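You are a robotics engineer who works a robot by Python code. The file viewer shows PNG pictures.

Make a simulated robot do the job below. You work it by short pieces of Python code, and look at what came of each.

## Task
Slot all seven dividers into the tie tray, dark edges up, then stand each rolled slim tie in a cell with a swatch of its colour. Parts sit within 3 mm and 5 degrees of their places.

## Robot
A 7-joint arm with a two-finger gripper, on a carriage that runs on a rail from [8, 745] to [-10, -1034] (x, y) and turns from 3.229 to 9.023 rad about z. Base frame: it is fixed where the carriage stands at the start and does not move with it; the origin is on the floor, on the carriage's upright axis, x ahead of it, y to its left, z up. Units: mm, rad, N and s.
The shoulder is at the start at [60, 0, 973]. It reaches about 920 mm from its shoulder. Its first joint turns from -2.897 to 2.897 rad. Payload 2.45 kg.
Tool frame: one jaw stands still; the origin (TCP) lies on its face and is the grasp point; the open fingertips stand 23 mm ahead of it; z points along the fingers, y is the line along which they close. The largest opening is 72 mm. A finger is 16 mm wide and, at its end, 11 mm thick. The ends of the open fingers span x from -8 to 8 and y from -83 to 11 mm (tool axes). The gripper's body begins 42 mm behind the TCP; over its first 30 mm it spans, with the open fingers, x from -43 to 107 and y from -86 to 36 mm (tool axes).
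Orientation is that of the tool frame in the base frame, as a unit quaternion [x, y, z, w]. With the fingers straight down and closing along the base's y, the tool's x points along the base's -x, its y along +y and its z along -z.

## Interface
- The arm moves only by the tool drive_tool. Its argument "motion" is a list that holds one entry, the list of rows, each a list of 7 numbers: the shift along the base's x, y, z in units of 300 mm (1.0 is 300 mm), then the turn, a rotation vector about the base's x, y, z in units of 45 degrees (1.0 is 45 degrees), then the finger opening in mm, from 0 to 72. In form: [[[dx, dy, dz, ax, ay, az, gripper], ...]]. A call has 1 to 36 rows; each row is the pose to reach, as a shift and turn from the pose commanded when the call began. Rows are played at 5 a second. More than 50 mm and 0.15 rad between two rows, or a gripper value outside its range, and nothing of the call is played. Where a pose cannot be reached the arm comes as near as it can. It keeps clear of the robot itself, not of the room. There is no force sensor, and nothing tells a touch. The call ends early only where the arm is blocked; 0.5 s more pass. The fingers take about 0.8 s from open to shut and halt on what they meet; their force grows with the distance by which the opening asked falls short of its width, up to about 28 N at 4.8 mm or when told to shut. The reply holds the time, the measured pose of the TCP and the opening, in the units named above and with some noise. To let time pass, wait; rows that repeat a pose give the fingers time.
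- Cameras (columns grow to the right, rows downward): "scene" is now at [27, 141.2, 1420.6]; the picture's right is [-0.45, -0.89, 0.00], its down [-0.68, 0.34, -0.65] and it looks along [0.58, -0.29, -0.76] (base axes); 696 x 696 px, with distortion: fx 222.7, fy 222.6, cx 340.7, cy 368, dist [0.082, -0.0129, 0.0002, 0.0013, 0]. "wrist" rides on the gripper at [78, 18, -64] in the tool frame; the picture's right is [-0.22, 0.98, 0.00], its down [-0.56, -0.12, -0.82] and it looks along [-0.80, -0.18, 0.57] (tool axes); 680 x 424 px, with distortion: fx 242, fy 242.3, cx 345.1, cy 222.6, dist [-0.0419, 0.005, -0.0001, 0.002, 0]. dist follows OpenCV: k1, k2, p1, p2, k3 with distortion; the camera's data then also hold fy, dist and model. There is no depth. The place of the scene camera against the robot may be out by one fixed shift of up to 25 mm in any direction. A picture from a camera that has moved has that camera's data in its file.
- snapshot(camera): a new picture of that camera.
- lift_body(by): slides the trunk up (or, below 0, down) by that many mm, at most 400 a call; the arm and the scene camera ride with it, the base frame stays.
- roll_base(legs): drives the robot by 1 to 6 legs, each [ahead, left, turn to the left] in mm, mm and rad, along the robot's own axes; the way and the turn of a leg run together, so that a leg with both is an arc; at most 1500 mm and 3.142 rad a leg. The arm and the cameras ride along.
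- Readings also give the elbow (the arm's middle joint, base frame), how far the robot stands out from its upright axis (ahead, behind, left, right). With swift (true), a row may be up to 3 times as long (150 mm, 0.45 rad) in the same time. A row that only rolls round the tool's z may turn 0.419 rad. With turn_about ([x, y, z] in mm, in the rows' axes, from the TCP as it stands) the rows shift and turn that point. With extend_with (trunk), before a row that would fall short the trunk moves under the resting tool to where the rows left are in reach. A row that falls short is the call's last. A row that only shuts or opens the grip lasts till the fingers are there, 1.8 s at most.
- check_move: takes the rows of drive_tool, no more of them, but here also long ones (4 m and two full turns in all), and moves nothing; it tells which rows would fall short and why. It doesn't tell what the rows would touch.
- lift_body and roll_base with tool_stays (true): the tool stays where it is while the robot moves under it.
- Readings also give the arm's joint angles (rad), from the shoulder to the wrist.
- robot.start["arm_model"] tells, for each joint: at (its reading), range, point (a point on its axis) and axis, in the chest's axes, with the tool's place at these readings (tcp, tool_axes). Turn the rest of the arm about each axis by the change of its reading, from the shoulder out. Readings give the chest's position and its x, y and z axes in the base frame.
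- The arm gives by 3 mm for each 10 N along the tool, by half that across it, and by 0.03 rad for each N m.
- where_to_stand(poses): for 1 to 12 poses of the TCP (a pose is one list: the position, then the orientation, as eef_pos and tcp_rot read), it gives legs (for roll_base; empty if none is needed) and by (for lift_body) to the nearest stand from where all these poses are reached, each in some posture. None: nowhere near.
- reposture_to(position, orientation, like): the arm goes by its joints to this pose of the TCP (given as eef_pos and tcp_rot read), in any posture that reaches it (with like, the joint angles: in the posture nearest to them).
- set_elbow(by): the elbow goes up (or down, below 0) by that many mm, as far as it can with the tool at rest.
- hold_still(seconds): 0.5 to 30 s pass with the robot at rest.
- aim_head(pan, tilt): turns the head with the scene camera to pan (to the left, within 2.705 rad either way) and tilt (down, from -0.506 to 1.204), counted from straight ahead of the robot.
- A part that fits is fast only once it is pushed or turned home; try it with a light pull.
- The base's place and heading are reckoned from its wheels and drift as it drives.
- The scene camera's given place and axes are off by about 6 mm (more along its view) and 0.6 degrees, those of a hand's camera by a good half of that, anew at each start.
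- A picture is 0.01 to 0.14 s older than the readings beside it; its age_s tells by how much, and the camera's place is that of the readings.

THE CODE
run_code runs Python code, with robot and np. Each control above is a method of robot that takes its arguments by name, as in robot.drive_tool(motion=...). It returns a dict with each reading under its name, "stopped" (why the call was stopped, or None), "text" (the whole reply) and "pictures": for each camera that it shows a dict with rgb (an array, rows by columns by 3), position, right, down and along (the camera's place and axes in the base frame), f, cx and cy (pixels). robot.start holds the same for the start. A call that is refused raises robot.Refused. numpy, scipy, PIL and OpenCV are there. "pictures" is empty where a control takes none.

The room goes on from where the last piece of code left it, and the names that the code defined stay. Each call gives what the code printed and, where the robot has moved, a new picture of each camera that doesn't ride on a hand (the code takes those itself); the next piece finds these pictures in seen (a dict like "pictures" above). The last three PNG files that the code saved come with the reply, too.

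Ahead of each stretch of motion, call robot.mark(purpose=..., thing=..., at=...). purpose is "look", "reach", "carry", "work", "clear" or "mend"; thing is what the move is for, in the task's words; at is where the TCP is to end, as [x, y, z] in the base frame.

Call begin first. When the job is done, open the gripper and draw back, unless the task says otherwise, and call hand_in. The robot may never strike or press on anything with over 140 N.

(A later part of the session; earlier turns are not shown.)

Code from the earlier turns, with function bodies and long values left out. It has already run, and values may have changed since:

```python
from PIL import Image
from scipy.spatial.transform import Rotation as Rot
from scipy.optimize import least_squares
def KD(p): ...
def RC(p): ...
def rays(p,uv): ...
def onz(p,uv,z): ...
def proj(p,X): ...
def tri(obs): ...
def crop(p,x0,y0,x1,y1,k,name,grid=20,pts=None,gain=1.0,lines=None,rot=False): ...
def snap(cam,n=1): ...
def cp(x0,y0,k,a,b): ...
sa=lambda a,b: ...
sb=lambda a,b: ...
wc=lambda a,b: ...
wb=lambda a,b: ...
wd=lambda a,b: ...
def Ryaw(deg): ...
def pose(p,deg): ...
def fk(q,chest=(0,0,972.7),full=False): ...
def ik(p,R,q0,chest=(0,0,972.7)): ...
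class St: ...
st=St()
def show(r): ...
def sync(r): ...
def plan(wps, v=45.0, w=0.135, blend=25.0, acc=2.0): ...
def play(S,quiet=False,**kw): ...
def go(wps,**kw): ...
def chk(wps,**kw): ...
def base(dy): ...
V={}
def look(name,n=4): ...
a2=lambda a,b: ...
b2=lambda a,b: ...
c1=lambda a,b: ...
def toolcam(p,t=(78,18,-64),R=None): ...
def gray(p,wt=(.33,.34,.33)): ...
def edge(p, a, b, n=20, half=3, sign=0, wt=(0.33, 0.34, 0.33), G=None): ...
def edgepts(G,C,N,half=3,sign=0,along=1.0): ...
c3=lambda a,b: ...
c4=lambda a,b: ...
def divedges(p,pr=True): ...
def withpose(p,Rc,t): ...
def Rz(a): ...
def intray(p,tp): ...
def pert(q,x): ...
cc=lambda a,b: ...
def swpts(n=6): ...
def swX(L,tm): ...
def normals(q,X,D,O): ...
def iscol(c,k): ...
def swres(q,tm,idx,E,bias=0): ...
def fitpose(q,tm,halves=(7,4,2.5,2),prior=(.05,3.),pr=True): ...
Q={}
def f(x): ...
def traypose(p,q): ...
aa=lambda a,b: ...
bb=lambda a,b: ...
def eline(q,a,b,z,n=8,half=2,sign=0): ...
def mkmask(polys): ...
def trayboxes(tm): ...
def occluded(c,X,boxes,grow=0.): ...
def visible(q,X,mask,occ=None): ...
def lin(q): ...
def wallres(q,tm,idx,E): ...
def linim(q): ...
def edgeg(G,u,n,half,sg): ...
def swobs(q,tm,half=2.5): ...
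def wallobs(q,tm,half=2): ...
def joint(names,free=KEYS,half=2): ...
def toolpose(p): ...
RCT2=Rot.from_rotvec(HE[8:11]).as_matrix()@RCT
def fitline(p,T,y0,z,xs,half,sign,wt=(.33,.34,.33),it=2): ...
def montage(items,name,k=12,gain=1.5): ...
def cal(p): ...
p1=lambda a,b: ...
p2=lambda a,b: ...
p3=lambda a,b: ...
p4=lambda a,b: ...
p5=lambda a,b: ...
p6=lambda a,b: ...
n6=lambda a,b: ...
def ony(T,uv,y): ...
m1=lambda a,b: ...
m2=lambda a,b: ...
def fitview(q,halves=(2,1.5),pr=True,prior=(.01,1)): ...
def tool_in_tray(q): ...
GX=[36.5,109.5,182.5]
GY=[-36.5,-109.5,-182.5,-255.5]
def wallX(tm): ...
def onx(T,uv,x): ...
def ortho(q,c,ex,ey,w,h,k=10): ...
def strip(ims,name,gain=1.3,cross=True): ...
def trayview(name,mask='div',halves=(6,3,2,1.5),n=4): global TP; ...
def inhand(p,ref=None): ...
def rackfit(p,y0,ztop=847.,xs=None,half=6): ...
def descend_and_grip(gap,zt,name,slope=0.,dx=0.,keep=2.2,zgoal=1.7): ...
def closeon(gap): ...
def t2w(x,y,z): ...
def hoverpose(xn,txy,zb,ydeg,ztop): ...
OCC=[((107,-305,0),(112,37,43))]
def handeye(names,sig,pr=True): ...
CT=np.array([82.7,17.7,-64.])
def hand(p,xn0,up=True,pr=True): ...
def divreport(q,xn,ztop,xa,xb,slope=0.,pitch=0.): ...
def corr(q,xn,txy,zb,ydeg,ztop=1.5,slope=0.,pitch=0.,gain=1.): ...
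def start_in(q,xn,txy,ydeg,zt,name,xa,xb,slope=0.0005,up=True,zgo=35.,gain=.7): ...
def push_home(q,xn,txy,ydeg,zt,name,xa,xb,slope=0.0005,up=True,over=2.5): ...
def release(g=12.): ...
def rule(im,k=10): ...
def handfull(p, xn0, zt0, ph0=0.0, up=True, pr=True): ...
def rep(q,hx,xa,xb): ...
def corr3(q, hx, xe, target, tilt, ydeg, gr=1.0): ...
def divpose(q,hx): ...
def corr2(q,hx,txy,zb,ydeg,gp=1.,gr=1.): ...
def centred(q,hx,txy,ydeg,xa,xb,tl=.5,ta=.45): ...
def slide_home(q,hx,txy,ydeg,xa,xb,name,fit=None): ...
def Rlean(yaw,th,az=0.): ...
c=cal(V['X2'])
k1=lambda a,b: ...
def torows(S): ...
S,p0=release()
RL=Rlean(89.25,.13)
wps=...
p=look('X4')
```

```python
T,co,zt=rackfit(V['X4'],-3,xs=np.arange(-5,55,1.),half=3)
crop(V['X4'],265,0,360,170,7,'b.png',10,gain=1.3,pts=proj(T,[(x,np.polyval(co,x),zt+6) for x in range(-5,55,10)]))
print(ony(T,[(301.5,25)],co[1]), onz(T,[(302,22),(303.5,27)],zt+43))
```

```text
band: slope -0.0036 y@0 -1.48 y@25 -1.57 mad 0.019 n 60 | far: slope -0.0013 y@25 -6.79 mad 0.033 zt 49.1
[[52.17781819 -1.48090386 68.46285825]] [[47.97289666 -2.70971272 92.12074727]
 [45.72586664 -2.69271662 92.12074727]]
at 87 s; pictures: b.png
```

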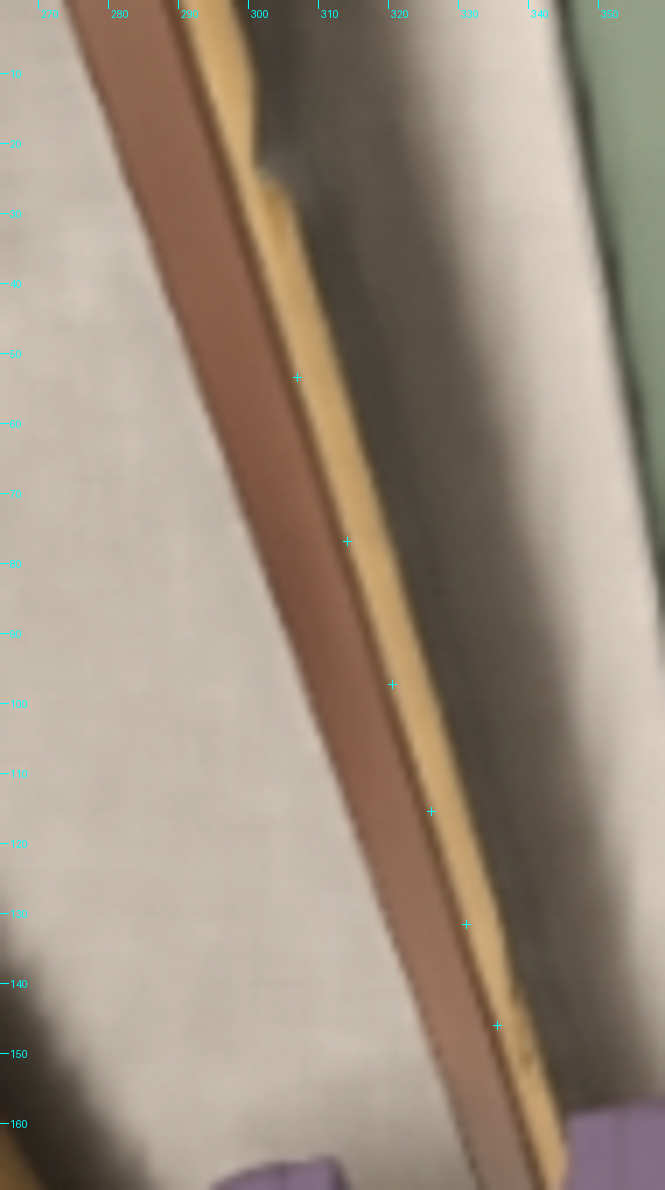

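```python
r=go([(st.p+[0.6,0,-10],None,None,18),(st.p+[0.6,0,-55],None,None,20)],acc=1.5)
p=look('S4a'); T,co,zt=rackfit(p,-2.2,xs=np.arange(25,66,1.),half=9)
crop(p,230,0,410,290,4,'a.png',10,gain=1.4)
gap=-np.polyval(co,40)+.24
if -1<gap<5:
    sh=gap+4.0-.3
    play([(st.p+[-sh*.5,0,0],st.R,11.),(st.p+[-sh,0,0],st.R,7.),(st.p+[-sh,0,0],st.R,0.),(st.p+[-sh,0,0],st.R,0.)])
    p=look('S4b'); crop(p,230,0,410,290,4,'b.png',10,gain=1.4)
```

```text
t 87.9 pos [ 806.7 -355.6  842.5] yaw 89.27 z [ 0.126 -0.002 -0.992] w 14.9 q [-0.11  1.44 -0.66  0.48  0.3   1.41  0.99] base [-3.6, -345.7, 0.006] chest 1052.5 stopped None
band: slope -0.0013 y@0 -2.61 y@25 -2.64 mad 0.011 n 41 | far: slope -0.0002 y@25 -8.04 mad 0.017 zt -5.5
t 89.3 pos [ 800.8 -356.7  843. ] yaw 89.27 z [ 0.126 -0.002 -0.992] w 4.8 q [-0.14  1.4  -0.64  0.59  0.32  1.35  0.97] base [-3.6, -345.7, 0.006] chest 1052.5 stopped None
at 89 s; pictures: scene, a.png, b.png
```

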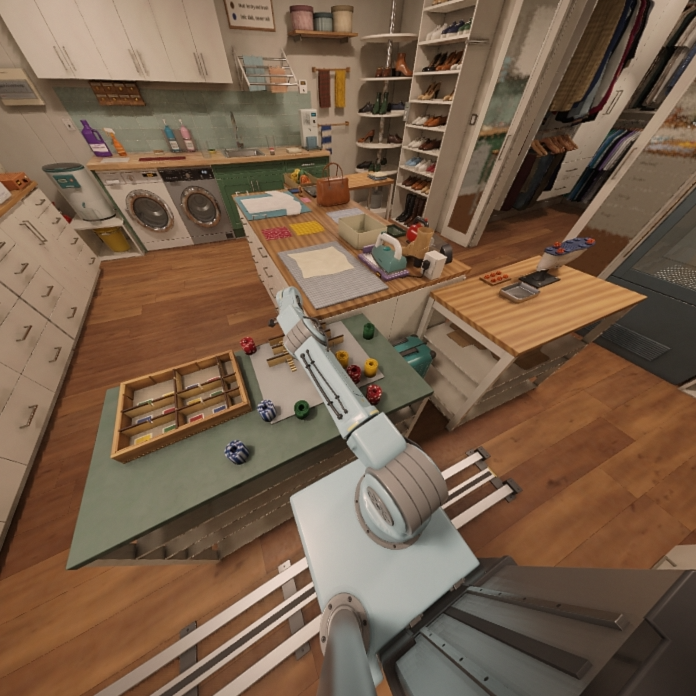

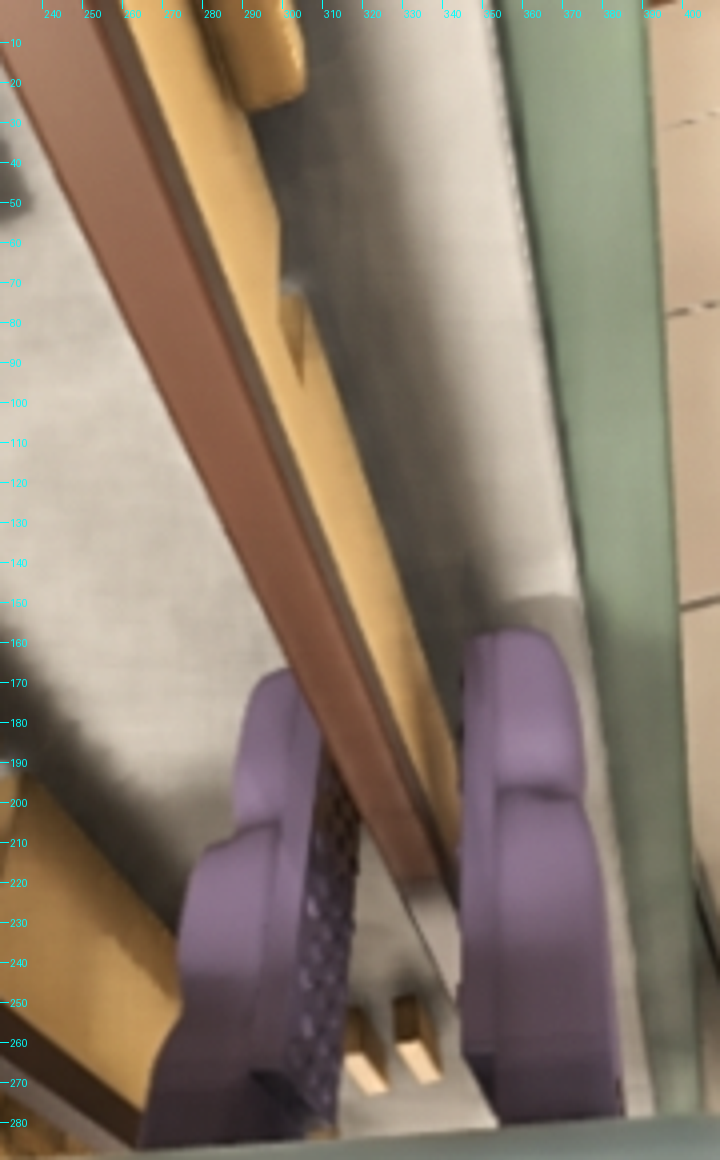

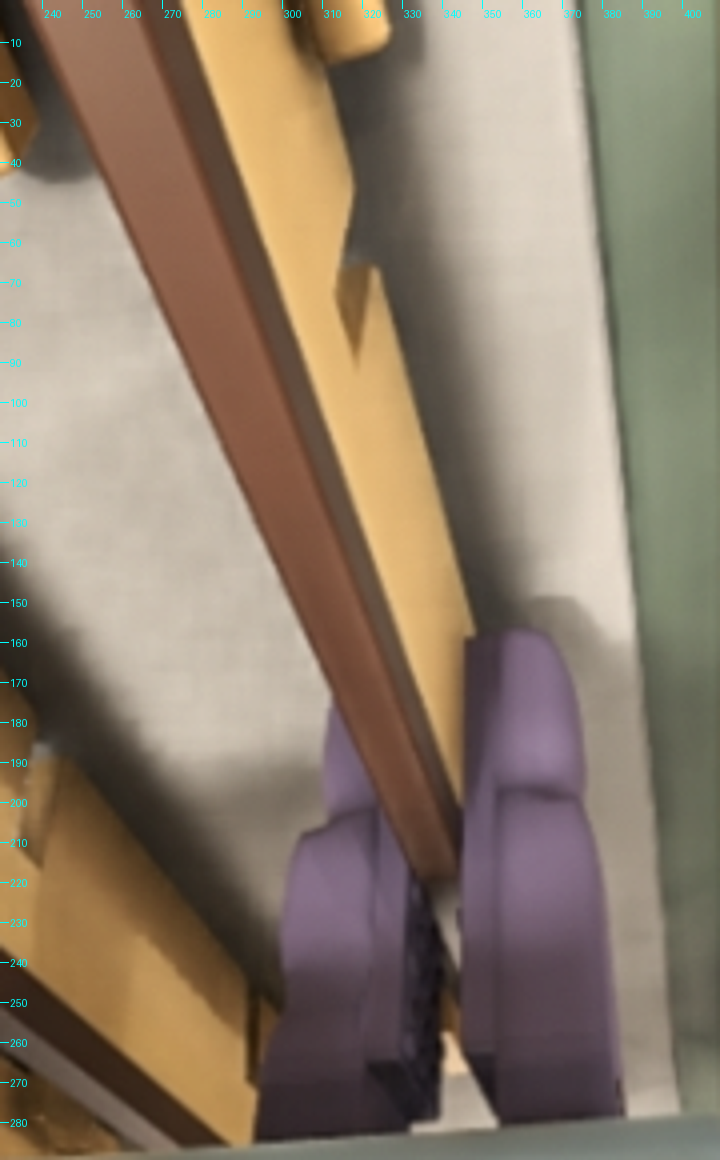

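```python
hx=handfull(V['S4b'],49,-5,up=False); T=toolcam(V['S4b'],CT,RCT2)
P=ony(T,[(313.2,72),(318.6,92)],0); print(P); 
P=onz(T,[(313.2,72),(318.6,92)],hx[1]+20); print(P); hx[0]=P[:,0].mean()
robot.mark(purpose='carry',thing='third short divider',at=[645,47,843])
p0=st.p.copy(); up=-st.R[:,2]; ph,Rh=hoverpose(hx[0],(36.5,-182.5),52,180,hx[1])
wps=[(p0+25*up,st.R,0,16),(p0+[-22,0,92],st.R,0,35),(ph+[8,-35,42],Rh,0),(ph+[0,0,16],Rh,0,35),(ph,Rh,0,16)]
chk(wps); r=go(wps)
q=trayview('S4c')
crop(q,0,0,680,320,2,'a.png',0,pts=np.r_[q['wobs'][1],q['obs'][1]])
ims=[]
for k in ['S4b','S4c']:
    h=handfull(V[k],hx[0],hx[1],up=False); T=toolcam(V[k],CT,RCT2); ims.append(ortho(T,(hx[0],0,h[1]+25),(1,0,0),(0,0,-1),30,56,14))
strip(ims,'b.png',1.2)
montage([(V['S4b'],(295,30,340,105)),(V['S4c'],(295,30,340,105))],'c.png',k=14,gain=1.2)
```

```text
xn 9.85 zt -5.69 pitch 0.0044 [('band', -0.01), ('far', 0.07)]
[[51.70054531  0.         16.46403191]
 [45.80179503  0.         15.47159695]]
[[52.5315918   0.47450908 14.30691812]
 [46.34254871  0.25939853 14.30691812]]
20 rows; every row is in reach
t 93.7 pos [642.   44.7 893.8] yaw 180.57 z [ 0.004  0.002 -1.   ] w 4.8 q [-0.7   1.21 -0.34  0.79 -0.05  1.4   0.04] base [-3.6, -345.7, 0.006] chest 1055.1 stopped None
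n 68 147 mad 0.061 dx [ 0.67  0.54 -0.89] dr [ 0.6 -0.  -1.9] sd [0.05 0.06 0.04] [0.22 0.26 0.3 ]
tray at [556.  225.4 805.9] [-0.6  0.  12.7]
xn 24.02 zt -5.72 pitch 0.0019 [('band', -0.01), ('far', 0.03)]
xn 75.40 zt -5.74 pitch -0.0233 [('band', -0.02), ('far', -0.06)]
at 94 s; pictures: scene, a.png, b.png, c.png
```

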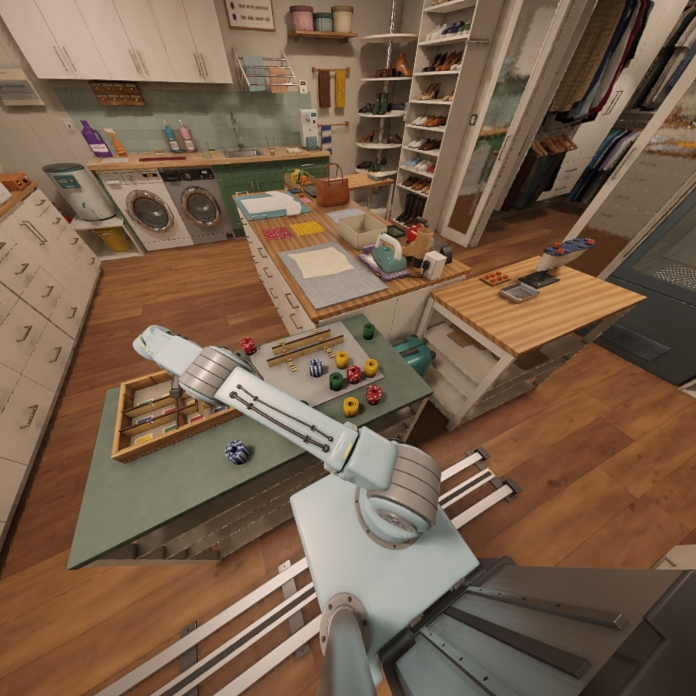

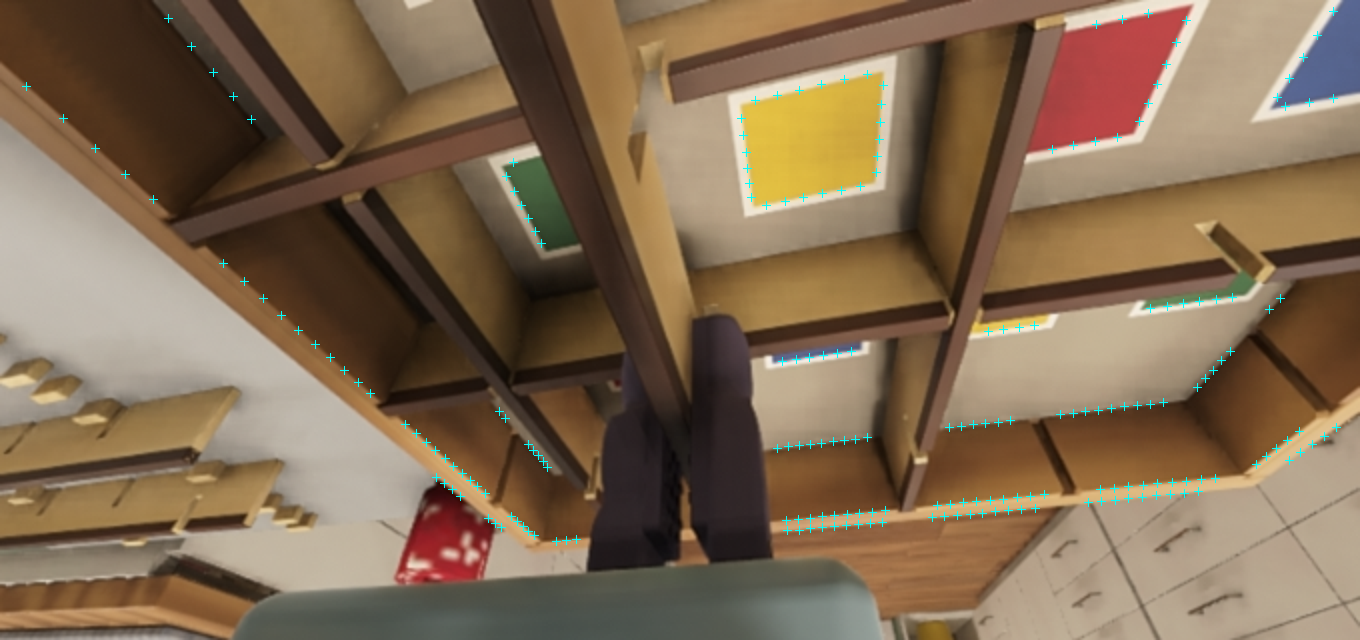

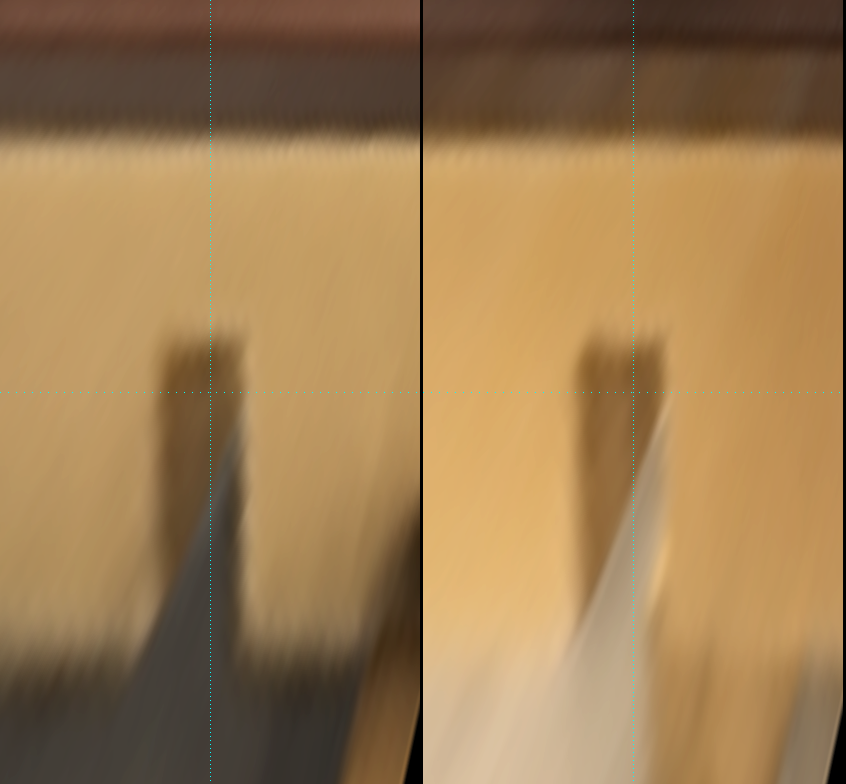

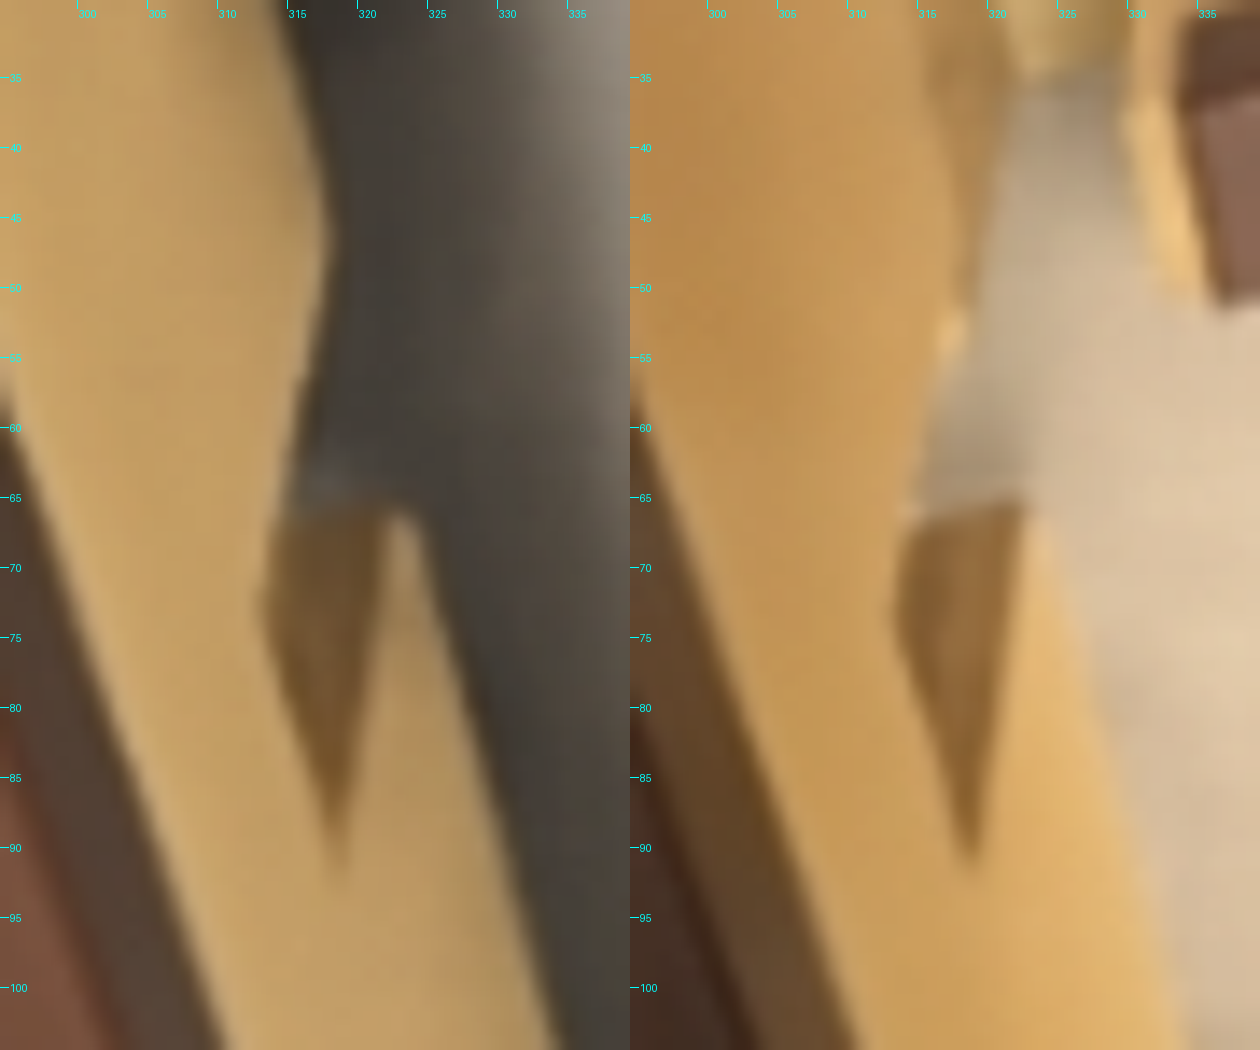

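```python
def handdown(p,h0,pr=True):
    T=toolcam(p,CT,RCT2); x=np.r_[h0,20.8]
    def W(x,P):
        P=np.array(P,float); c,s=np.cos(x[2]),np.sin(x[2]); return np.c_[x[0]+c*P[:,0]-s*P[:,2],P[:,1],x[1]+s*P[:,0]+c*P[:,2]]
    xs=[a-h0[0] for a in np.arange(20,73,1.)]
    F=[('band',[(a,.24,6) for a in xs],(1,0,0),(0,1,0),1,1.),
       ('far',[(a,-5.25,0) for a in xs],(1,0,0),(0,1,0),0,0.),
       ('bot',[(a,0,43) for a in np.arange(-40,12,1.) if abs(a)>7],(1,0,0),(0,1,0),0,0.),
       ('side-',[(-3,0,z) for z in np.arange(25,36,1.)],(0,0,1),(-1,0,0),1,1.),
       ('ntop',[(a,0,20.8) for a in np.arange(-1.5,2.6,.5)],(1,0,0),(0,0,-1),1,1.),
       ('side+',[(3,0,z) for z in np.arange(22.5,25.1,.5)],(0,0,1),(1,0,0),1,.5)]
    G=gray(p,(.45,.45,.1))
    for it,half in enumerate((5,1.5,1.5)):
        obs=[]
        for nm,P,D,O,sg,w in F:
            if it==0 and nm!='band': continue
            X=W(x,P); u,n=normals(T,X,np.tile(np.array(D,float),(len(X),1)),np.tile(np.array(O,float),(len(X),1))); e,a=edgepts(G,u,n,half,sg); ok=(a>1.5)&(e[:,1]>2)
            obs.append((nm,np.array(P)[ok],e[ok],n[ok],w))
        def res(x,nm,P,e,n): return ((proj(T,W(x,P+([0,0,x[3]-20.8] if nm=='ntop' else 0)))-e)*n).sum(1)
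        f=lambda x:np.concatenate([w*res(x,nm,P,e,n) for nm,P,e,n,w in obs if len(P)]+[[(x[0]-h0[0])*(10 if it==0 else .001),(x[3]-20.8)*.05]])
        x=least_squares(f,x,loss='soft_l1',f_scale=.15,x_scale=[1,1,.02,1]).x
    if pr: print('xn %.2f zt %.2f pitch %.4f ntop %.2f'%tuple(x),[(nm,len(P),round(float(np.median(res(x,nm,P,e,n))),2)) for nm,P,e,n,w in obs if len(P)])
    return x[:3]
handdown(V['S4b'],[48.9,-5.7,0]); hx=handdown(V['S4c'],[48.9,-5.7,0])
o,R=rep(Q['S4c'],hx,73.5,-195.5)
q=Q['S4c']
strip([ortho(q,(GX[0]-2.5,GY[2],25),(0,-1,0),(0,0,1),24,56),ortho(q,(GX[0],GY[2],43),(0,-1,0),(1,0,0),24,56),ortho(q,(GX[0],GY[2]+20,43),(0,-1,0),(1,0,0),24,56),ortho(q,(GX[1],GY[2]+30,43),(0,-1,0),(1,0,0),24,56),ortho(q,(GX[1]-2.5,GY[0],25),(0,-1,0),(0,0,1),24,56)],'b.png',1.4)
```

```text
xn 48.64 zt -5.70 pitch -0.0010 ntop 21.31 [('band', 53, -0.0), ('far', 49, 0.03), ('bot', 37, -0.27), ('side-', 11, 0.0), ('ntop', 9, 0.01), ('side+', 6, 0.0)]
xn 48.47 zt -5.57 pitch 0.0009 ntop 21.42 [('band', 53, 0.01), ('far', 51, 0.08), ('bot', 30, -0.4), ('side-', 11, -0.02), ('ntop', 9, -0.02), ('side+', 6, -0.15)]
notch top [  36.24 -185.22   93.2 ] ends bottom [ -37.14 -184.81   49.99] [ 231.86 -185.98   50.75] div x [-1.      0.0044 -0.0028] z [ 0.0028  0.0019 -1.    ]
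at 94 s; pictures: b.png
```

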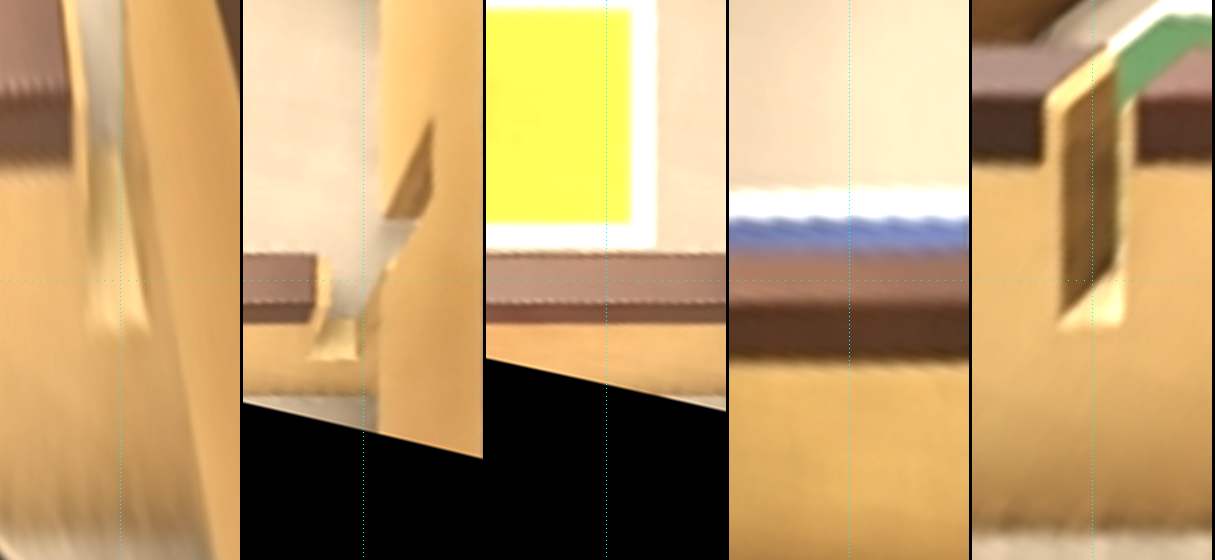

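```python
def fitd(p,h):
    x=handdown(p,[h[0]-.25,h[1],h[2]]); x[0]+=.25; return x
hx[0]+=.25
def align_and_start(q,hx,txy,ydeg,xa,xb,name,fit,maxit=3):
    zs=[47.,45.,44.8,44.8]
    for i in range(maxit):
        o,R=divpose(q,hx); zlow=min((o+R@[x,0,43])[2] for x in (xa,xb)); zc=(o+R@[-hx[0],0,43])[2]
        pg,Rg=corr2(q,hx,txy,min(zs[i],zc) if zlow>44.2 else zc+(44.6-zlow),ydeg,gp=.88,gr=.75)
        r=go([(pg,Rg,0,2.)],acc=1)
        q=trayview(name+'d%d'%i); o,R=rep(q,hx,xa,xb)
        zc=(o+R@[-hx[0],0,43])[2]
        if centred(q,hx,txy,ydeg,xa,xb) and zc<47:
            r=go([(st.p+[0,0,-(zc-36)],st.R,0,2.7)],acc=1)
            q=trayview(name+'f'); hx=fit(V[name+'f'],hx); o,R=rep(q,hx,xa,xb)
            return q,hx,max((o+R@[x,0,43])[2] for x in (xa,xb))<39.5
    return q,hx,False
robot.mark(purpose='work',thing='third short divider',at=[643,47,843])
q,hx,ok=align_and_start(q,hx,(36.6,-182.4),180,73.5,-195.5,'S4',fitd); print(ok)
```

```text
err [ 0.49  2.94 -3.33] turn mrad [-1.9  2.8  4.4]
t 94.9 pos [646.   48.7 890.5] yaw 180.69 z [ 0.004  0.    -1.   ] w 4.8 q [-0.7   1.23 -0.34  0.76 -0.06  1.41  0.04] base [-3.6, -345.7, 0.006] chest 1055.1 stopped None
n 52 133 mad 0.061 dx [0.81 0.36 0.93] dr [-0.  -1.3 -2.2] sd [0.05 0.05 0.03] [0.2  0.25 0.27]
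tray at [555.6 225.6 804.2] [ 0.   1.3 13. ]
notch top [  37.78 -181.44   89.84] ends bottom [ -35.58 -181.07   46.61] [ 233.42 -182.22   47.46] div x [-1.      0.0043 -0.0032] z [ 0.0032  0.0013 -1.    ]
along/across/height at ends [[-1.32, 1.33, 46.6], [-1.32, 0.18, 47.5]] False
err [-1.32 -0.81 -1.99] turn mrad [-1.3  3.2  4.3]
t 95.8 pos [642.3  47.2 888.8] yaw 181.15 z [ 0.002  0.002 -1.   ] w 4.8 q [-0.7   1.22 -0.34  0.78 -0.05  1.4   0.03] base [-3.6, -345.7, 0.006] chest 1055.1 stopped None
n 43 132 mad 0.070 dx [ 0.99  0.97 -0.17] dr [-1.7  1.2 -0.8] sd [0.05 0.05 0.04] [0.21 0.26 0.34]
tray at [556.1 225.3 805.5] [ 1.7 -1.2 11.6]
notch top [  35.57 -182.14   88.4 ] ends bottom [ -37.84 -182.38   45.24] [ 231.16 -181.22   45.83] div x [-1.     -0.0043 -0.0022] z [ 0.0022  0.0016 -1.    ]
along/across/height at ends [[0.94, 0.02, 45.2], [0.94, 1.18, 45.8]] False
err [ 0.94 -0.54 -0.71] turn mrad [-1.6  2.2 -4.3]
t 96.6 pos [644.9  47.7 887.4] yaw 180.46 z [ 0.    -0.006 -1.   ] w 4.8 q [-0.7   1.23 -0.34  0.76 -0.06  1.42  0.04] base [-3.6, -345.7, 0.006] chest 1055.1 stopped None
n 51 133 mad 0.069 dx [ 0.57  0.54 -1.35] dr [ 1.5  0.1 -0.6] sd [0.05 0.06 0.04] [0.22 0.28 0.34]
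tray at [556.4 225.2 806.2] [-1.5 -0.1 11.4]
notch top [  37.49 -182.9    87.29] ends bottom [ -36.06 -182.87   44.37] [ 232.94 -183.95   44.09] div x [-1.     0.004  0.001] z [-0.0011 -0.0063 -1.    ]
along/across/height at ends [[-0.84, -0.47, 44.4], [-0.84, -1.55, 44.1]] False
False
at 97 s; pictures: scene
```

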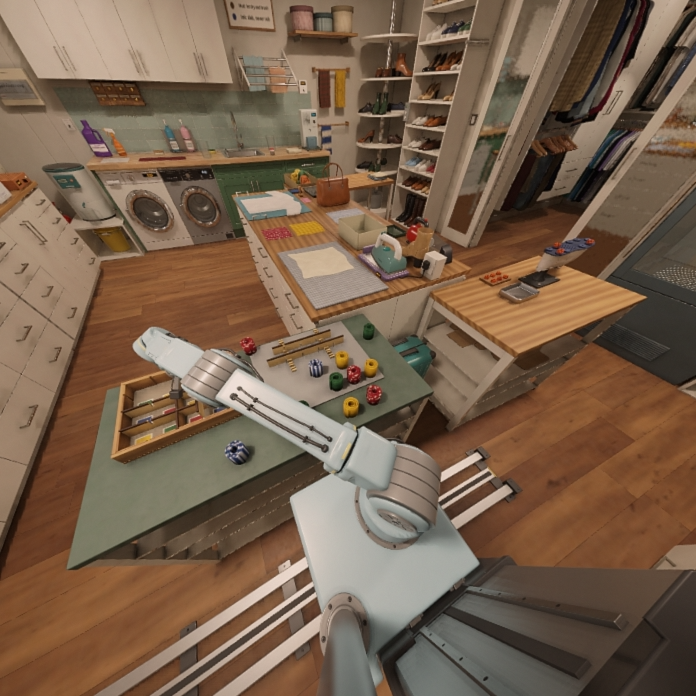

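```python
def trim(q,hx,txy,ydeg,xa,xb,name,z,gp=.4,gr=.35):
    pg,Rg=corr2(q,hx,txy,z,ydeg,gp=gp,gr=gr)
    r=go([(pg,Rg,0,2.)],acc=1)
    q=trayview(name); o,R=rep(q,hx,xa,xb); return q,centred(q,hx,txy,ydeg,xa,xb,.6,.5)
def enter(q,hx,xa,xb,name,fit):
    o,R=divpose(q,hx); zc=(o+R@[-hx[0],0,43])[2]
    r=go([(st.p+[0,0,-(zc-36)],st.R,0,2.7)],acc=1)
    q=trayview(name); hx=fit(V[name],hx); o,R=rep(q,hx,xa,xb)
    return q,hx,max((o+R@[x,0,43])[2] for x in (xa,xb))<39.5
q,ok=trim(q,hx,(36.6,-182.4),180,73.5,-195.5,'S4e',44.0)
if ok:
    q,hx,ok=enter(q,hx,73.5,-195.5,'S4f',fitd); print(ok)
```

```text
err [-0.84  0.96 -0.24] turn mrad [ 6.3 -1.1  4. ]
t 97.0 pos [643.9  46.5 886.3] yaw 180.46 z [ 0.    -0.006 -1.   ] w 4.8 q [-0.7   1.23 -0.34  0.76 -0.06  1.41  0.04] base [-3.6, -345.7, 0.006] chest 1055.1 stopped None
n 43 135 mad 0.064 dx [1.55 0.14 0.12] dr [-0.8  0.2 -1.1] sd [0.05 0.05 0.04] [0.21 0.25 0.31]
tray at [555.3 225.9 805.1] [ 0.8 -0.2 11.9]
notch top [  36.48 -182.47   87.36] ends bottom [ -37.07 -182.47   44.45] [ 231.93 -183.46   44.13] div x [-1.      0.0037  0.0012] z [-0.0012 -0.0064 -1.    ]
along/across/height at ends [[0.17, -0.07, 44.4], [0.17, -1.06, 44.1]] False
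at 97 s; pictures: scene
```

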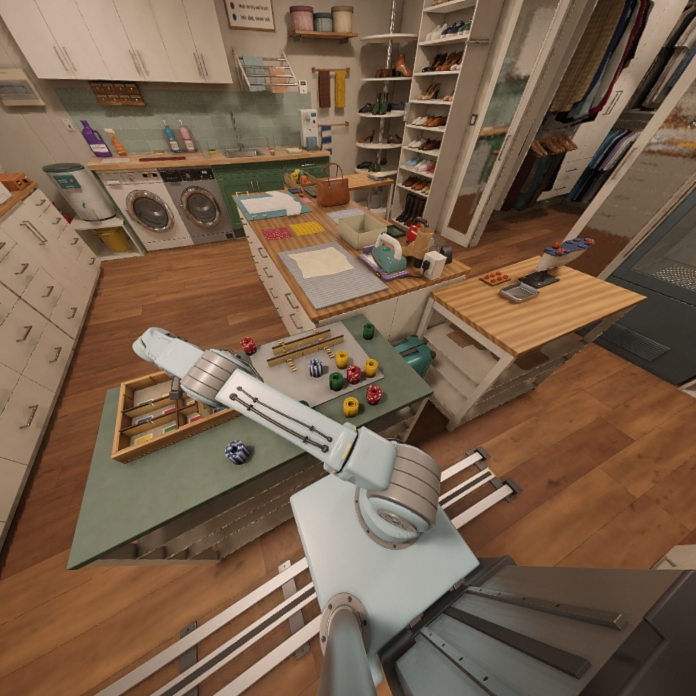

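```python
Rg=Rot.from_rotvec([0.002,0,0.0012]).as_matrix()@st.R
r=go([(st.p+[0,0.3,-0.5],Rg,0,1.),(st.p+[0,0.3,-8],Rg,0,2.5)],acc=1)
q=trayview('S4f'); hx=fitd(V['S4f'],hx); o,R=rep(q,hx,73.5,-195.5)
ok=max((o+R@[x,0,43])[2] for x in (73.5,-195.5))<39.5; print(ok)
if ok: q,hx=slide_home(q,hx,(36.6,-182.4),180,73.5,-195.5,'S4',fitd)
```

```text
t 98.2 pos [644.   47.6 880.1] yaw 181.03 z [ 0.002  0.    -1.   ] w 4.8 q [-0.7   1.24 -0.34  0.77 -0.05  1.38  0.04] base [-3.6, -345.7, 0.006] chest 1055.1 stopped None
n 42 125 mad 0.069 dx [ 1.12  0.52 -0.37] dr [ 0.3 -1.5 -1.2] sd [0.05 0.05 0.04] [0.21 0.26 0.34]
tray at [555.5 225.4 805.4] [-0.3  1.5 12. ]
xn 48.49 zt -5.14 pitch 0.0106 ntop 21.55 [('band', 53, -0.0), ('far', 52, 0.24), ('bot', 32, -0.44), ('side-', 11, -0.03), ('ntop', 9, -0.01), ('side+', 6, -0.12)]
notch top [  36.47 -182.6    78.78] ends bottom [ -36.53 -182.87   34.93] [ 232.45 -181.63   38.05] div x [-0.9999 -0.0046 -0.0116] z [ 0.0116  0.0015 -0.9999]
True
err [ -0.36  -0.09 -14.35] turn mrad [-1.5 11.6 -4.6]
t 99.3 pos [645.6  47.9 867.3] yaw 181.03 z [-0.002 -0.002 -1.   ] w 4.8 q [-0.69  1.26 -0.33  0.76 -0.05  1.38  0.04] base [-3.6, -345.7, 0.006] chest 1055.1 stopped None
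n 35 102 mad 0.090 dx [ 0.76  0.   -1.32] dr [ 0.   0.  -2.1] sd [0.05 0.07 0.05] [0.25 0.37 0.36]
tray at [555.9 226.  806.4] [-0.  -0.  12.9]
xn 48.64 zt -5.21 pitch 0.0100 ntop 21.58 [('band', 53, -0.0), ('far', 52, 0.23), ('bot', 32, -0.37), ('side-', 6, -0.06), ('ntop', 9, 0.01), ('side+', 6, -0.03)]
notch top [  36.58 -182.4    66.06] ends bottom [ -36.72 -182.72   22.71] [ 232.28 -181.74   23.98] div x [-1.     -0.0036 -0.0047] z [ 0.0047 -0.0011 -1.    ]
err [ -0.18  -0.13 -27.29] turn mrad [ 1.1  4.7 -3.6]
t 100.6 pos [644.8  47.5 843.1] yaw 180.92 z [-0.002 -0.    -1.   ] w 4.8 q [-0.7   1.29 -0.35  0.75 -0.    1.35  0.04] base [-3.6, -345.7, 0.004] chest 1051.5 stopped None
n 29 75 mad 0.097 dx [ 1.02  0.92 -0.38] dr [1.3 4.3 0.6] sd [0.06 0.09 0.05] [0.28 0.41 0.64]
tray at [556.5 224.9 805.3] [-1.2 -4.3 10.2]
xn 47.02 zt -5.18 pitch 0.0142 ntop 20.80 [('band', 47, -0.01), ('far', 50, 0.13), ('bot', 10, 0.36), ('side-', 7, -0.08), ('side+', 3, -1.73)]
notch top [  38.29 -182.87   42.58] ends bottom [ -34.86 -183.02   -1.03] [ 234.13 -182.29    1.2 ] div x [-1.     -0.0027 -0.0083] z [ 0.0083  0.0011 -1.    ]
at 101 s; pictures: scene, a.png
```

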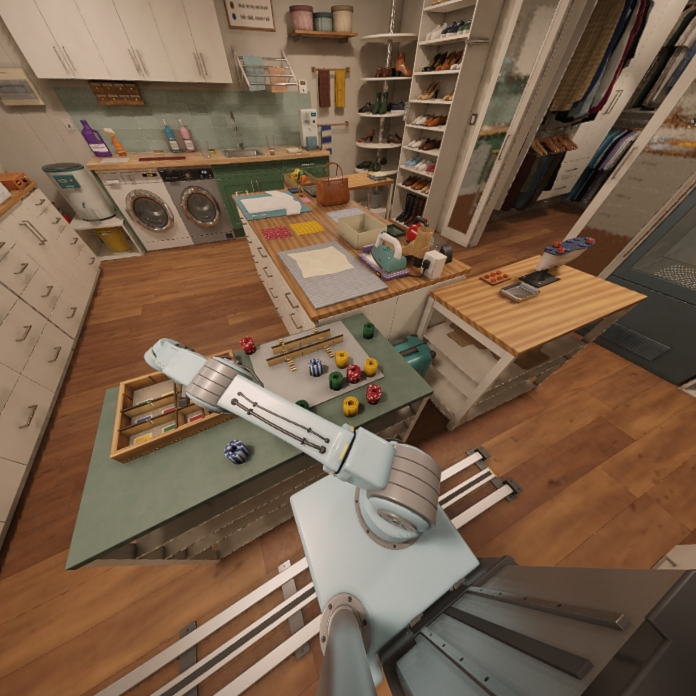

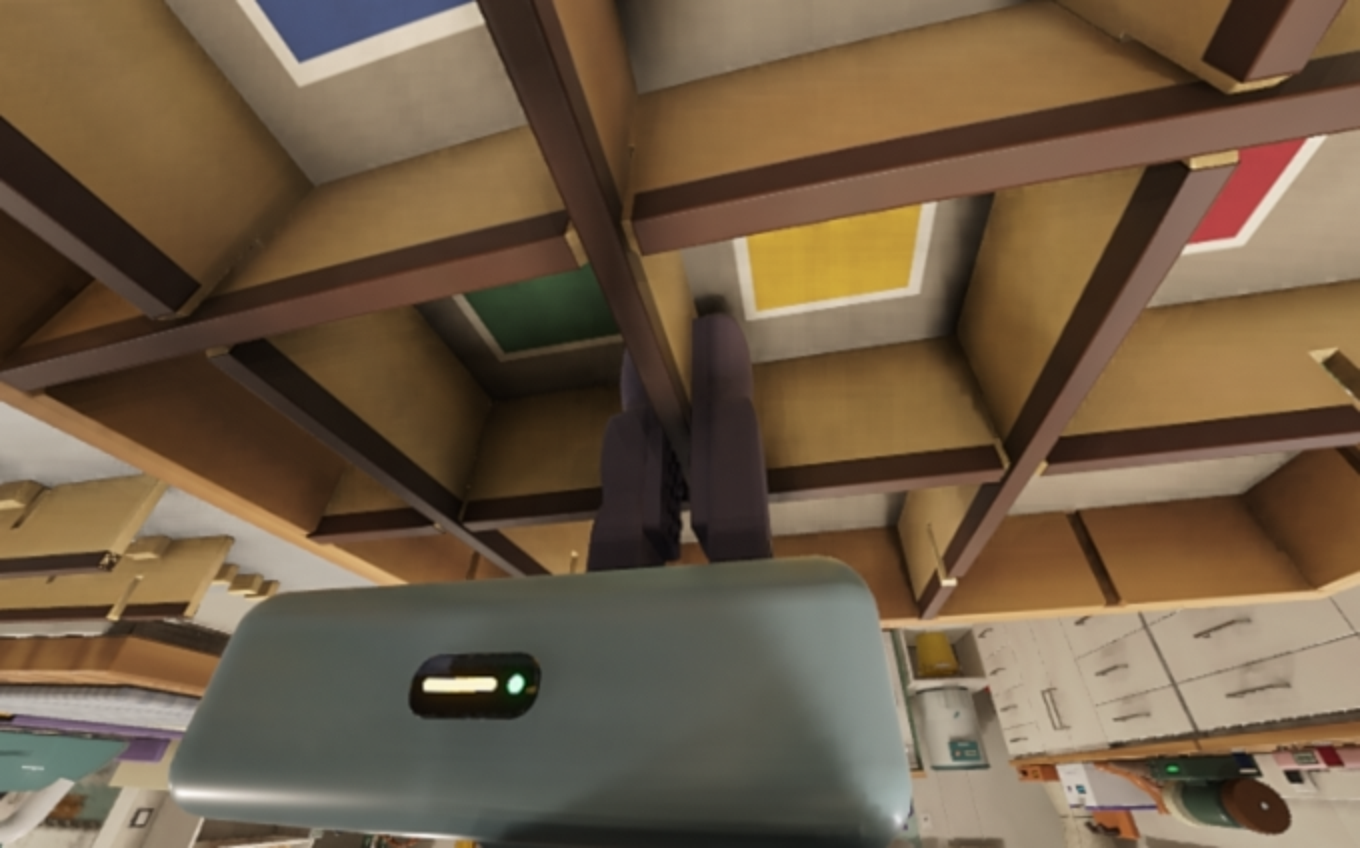

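```python
robot.mark(purpose='clear',thing='third short divider',at=[645,49,893])
S,p0=release(); play(S,quiet=True)
OCC.append(((-37,-185,0),(232,-180,43)))
robot.mark(purpose='reach',thing='fourth short divider',at=[737,-378,841])
wps=[(p0+[0,0,50],st.R,12,25),(p0+[5,-20,88],Ryaw(186),13),([730,-340,922],Ryaw(269.25),14),([735,-378,898],Ryaw(269.25),14,30)]
chk(wps); r=go(wps)
p=look('X5'); T,co,zt=rackfit(p,-4,xs=np.arange(-10,50,1.))
Image.fromarray(p['rgb']).resize((1360,848),Image.BICUBIC).save('a.png')
```

```text
18 rows; every row is in reach
t 105.5 pos [ 735.2 -379.1  897.9] yaw 269.19 z [-0.001  0.007 -1.   ] w 12.6 q [ 0.07  1.1   0.03  0.98 -0.37  1.25 -1.94] base [-3.6, -345.7, 0.006] chest 1053.1 stopped None
band: slope -0.0045 y@0 -3.30 y@25 -3.41 mad 0.031 n 60 | far: slope -0.0021 y@25 -8.69 mad 0.053 zt 50.8
at 105 s; pictures: scene, a.png
```

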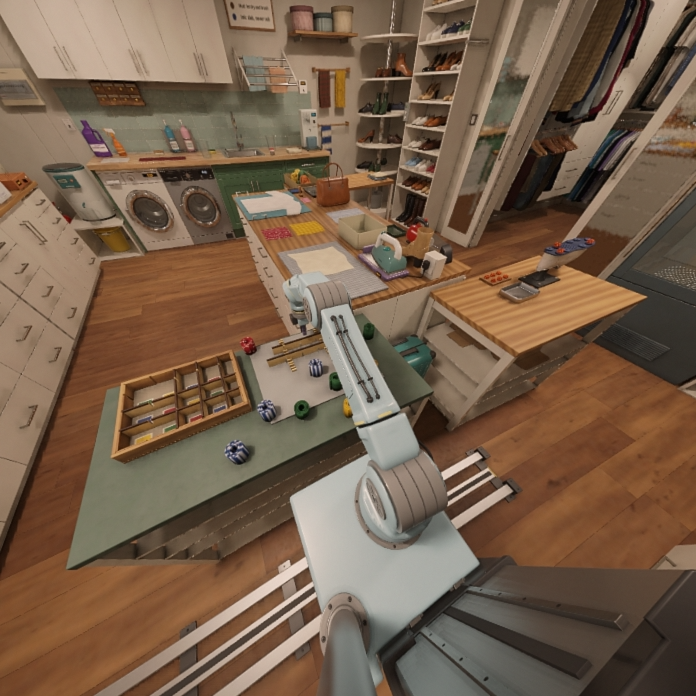

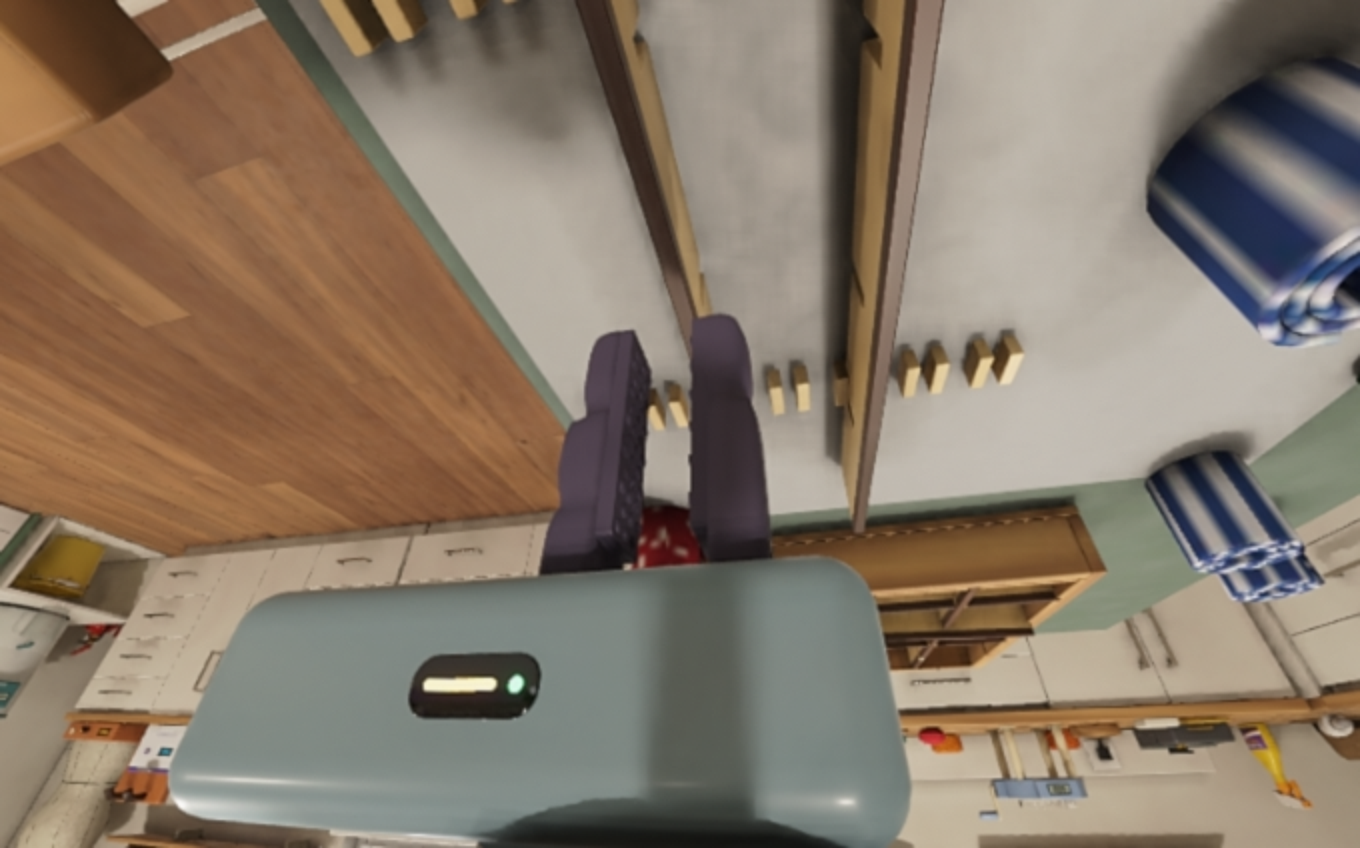

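```python
co,z=descend_and_grip(3.3,zt,'S2',slope=-0.002,keep=3.3,zgoal=-6.5)
gap=-np.polyval(co,20)+.24
if -0.5<gap<5.5:
    closeon(max(gap-.3,.3)); p=look('S2b')
    crop(p,230,0,410,290,4,'b.png',10,gain=1.4)
```

```text
t 106.9 pos [ 733.8 -380.7  838.6] yaw 269.19 z [-0.001  0.007 -1.   ] w 12.6 q [ 0.08  1.18  0.04  0.99 -0.35  1.14 -1.9 ] base [-3.6, -345.7, 0.006] chest 1053.1 stopped None
band: slope -0.0064 y@0 -3.91 y@25 -4.07 mad 0.007 n 44 | far: slope -0.0070 y@25 -9.55 mad 0.016 zt -7.8
t 107.7 pos [ 740.1 -380.3  838.9] yaw 269.35 z [ 0.     0.008 -1.   ] w 4.7 q [ 0.08  1.19  0.04  0.96 -0.36  1.16 -1.91] base [-3.6, -345.7, 0.006] chest 1053.1 stopped None
at 108 s; pictures: scene, b.png
```

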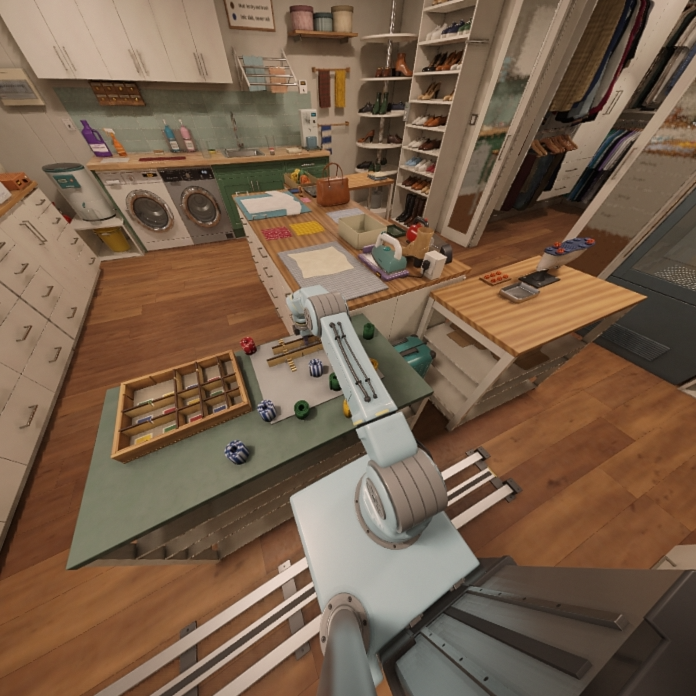

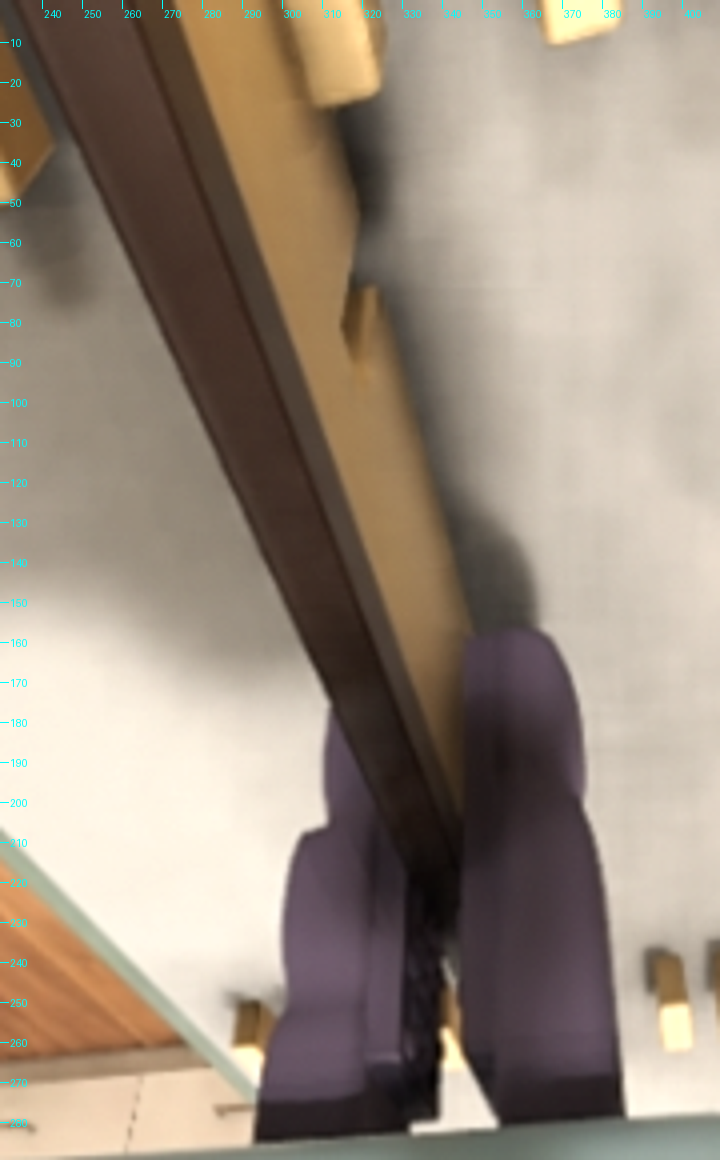

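```python
hx=fitd(V['S2b'],[47.5,-7,0])
robot.mark(purpose='carry',thing='fourth short divider',at=[641,192,841])
p0=st.p.copy(); ph,Rh=hoverpose(hx[0],(36.5,-36.5),52,180,hx[1])
wps=[(p0+[0,0,30],st.R,0,20),(p0+[-3,0,88],st.R,0,40),(ph+[-2.5,-245,35],Rh,0)]
chk(wps); r=go(wps)
r=base(245)
q=trayview('S2c',halves=(9,6,3,2,1.5)); hx=fitd(V['S2c'],hx); o,R=rep(q,hx,73.5,-195.5)
crop(q,0,0,680,320,2,'a.png',0,pts=np.r_[q['wobs'][1],q['obs'][1]])
```

```text
xn 46.86 zt -6.95 pitch -0.0019 ntop 21.39 [('band', 53, 0.01), ('far', 51, 0.1), ('bot', 32, 0.48), ('side-', 3, 0.63), ('ntop', 6, -0.01), ('side+', 6, 0.28)]
17 rows; every row is in reach
t 111.5 pos [641.  -51.1 926.3] yaw 180.57 z [ 0.002  0.    -1.   ] w 4.7 q [-0.65  1.01 -0.39  1.15  0.04  1.23 -0.11] base [-3.6, -345.7, 0.006] chest 1054.6 stopped None
t 113.5 pos [643.4 187.6 926.6] yaw 180.57 z [ 0.002  0.    -1.   ] w 4.7 q [-0.65  1.01 -0.39  1.15  0.04  1.23 -0.11] base [2.6, -105.2, 0.003] chest 1052.4 stopped None
n 53 153 mad 0.063 dx [1.52 0.24 0.94] dr [-0.2 -0.5 -0.2] sd [0.08 0.09 0.09] [0.28 0.38 0.27]
tray at [555.4 225.8 804.2] [ 0.2  0.5 11. ]
xn 46.68 zt -7.02 pitch -0.0076 ntop 21.42 [('band', 53, 0.0), ('far', 45, 0.08), ('bot', 35, -0.36), ('side-', 11, 0.01), ('ntop', 9, 0.04), ('side+', 6, 0.15)]
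notch top [ 39.3  -41.15 127.61] ends bottom [-34.44 -40.82  85.02] [234.56 -41.85  83.52] div x [-1.      0.0038  0.0056] z [-0.0056  0.001  -1.    ]
at 114 s; pictures: scene, a.png
```

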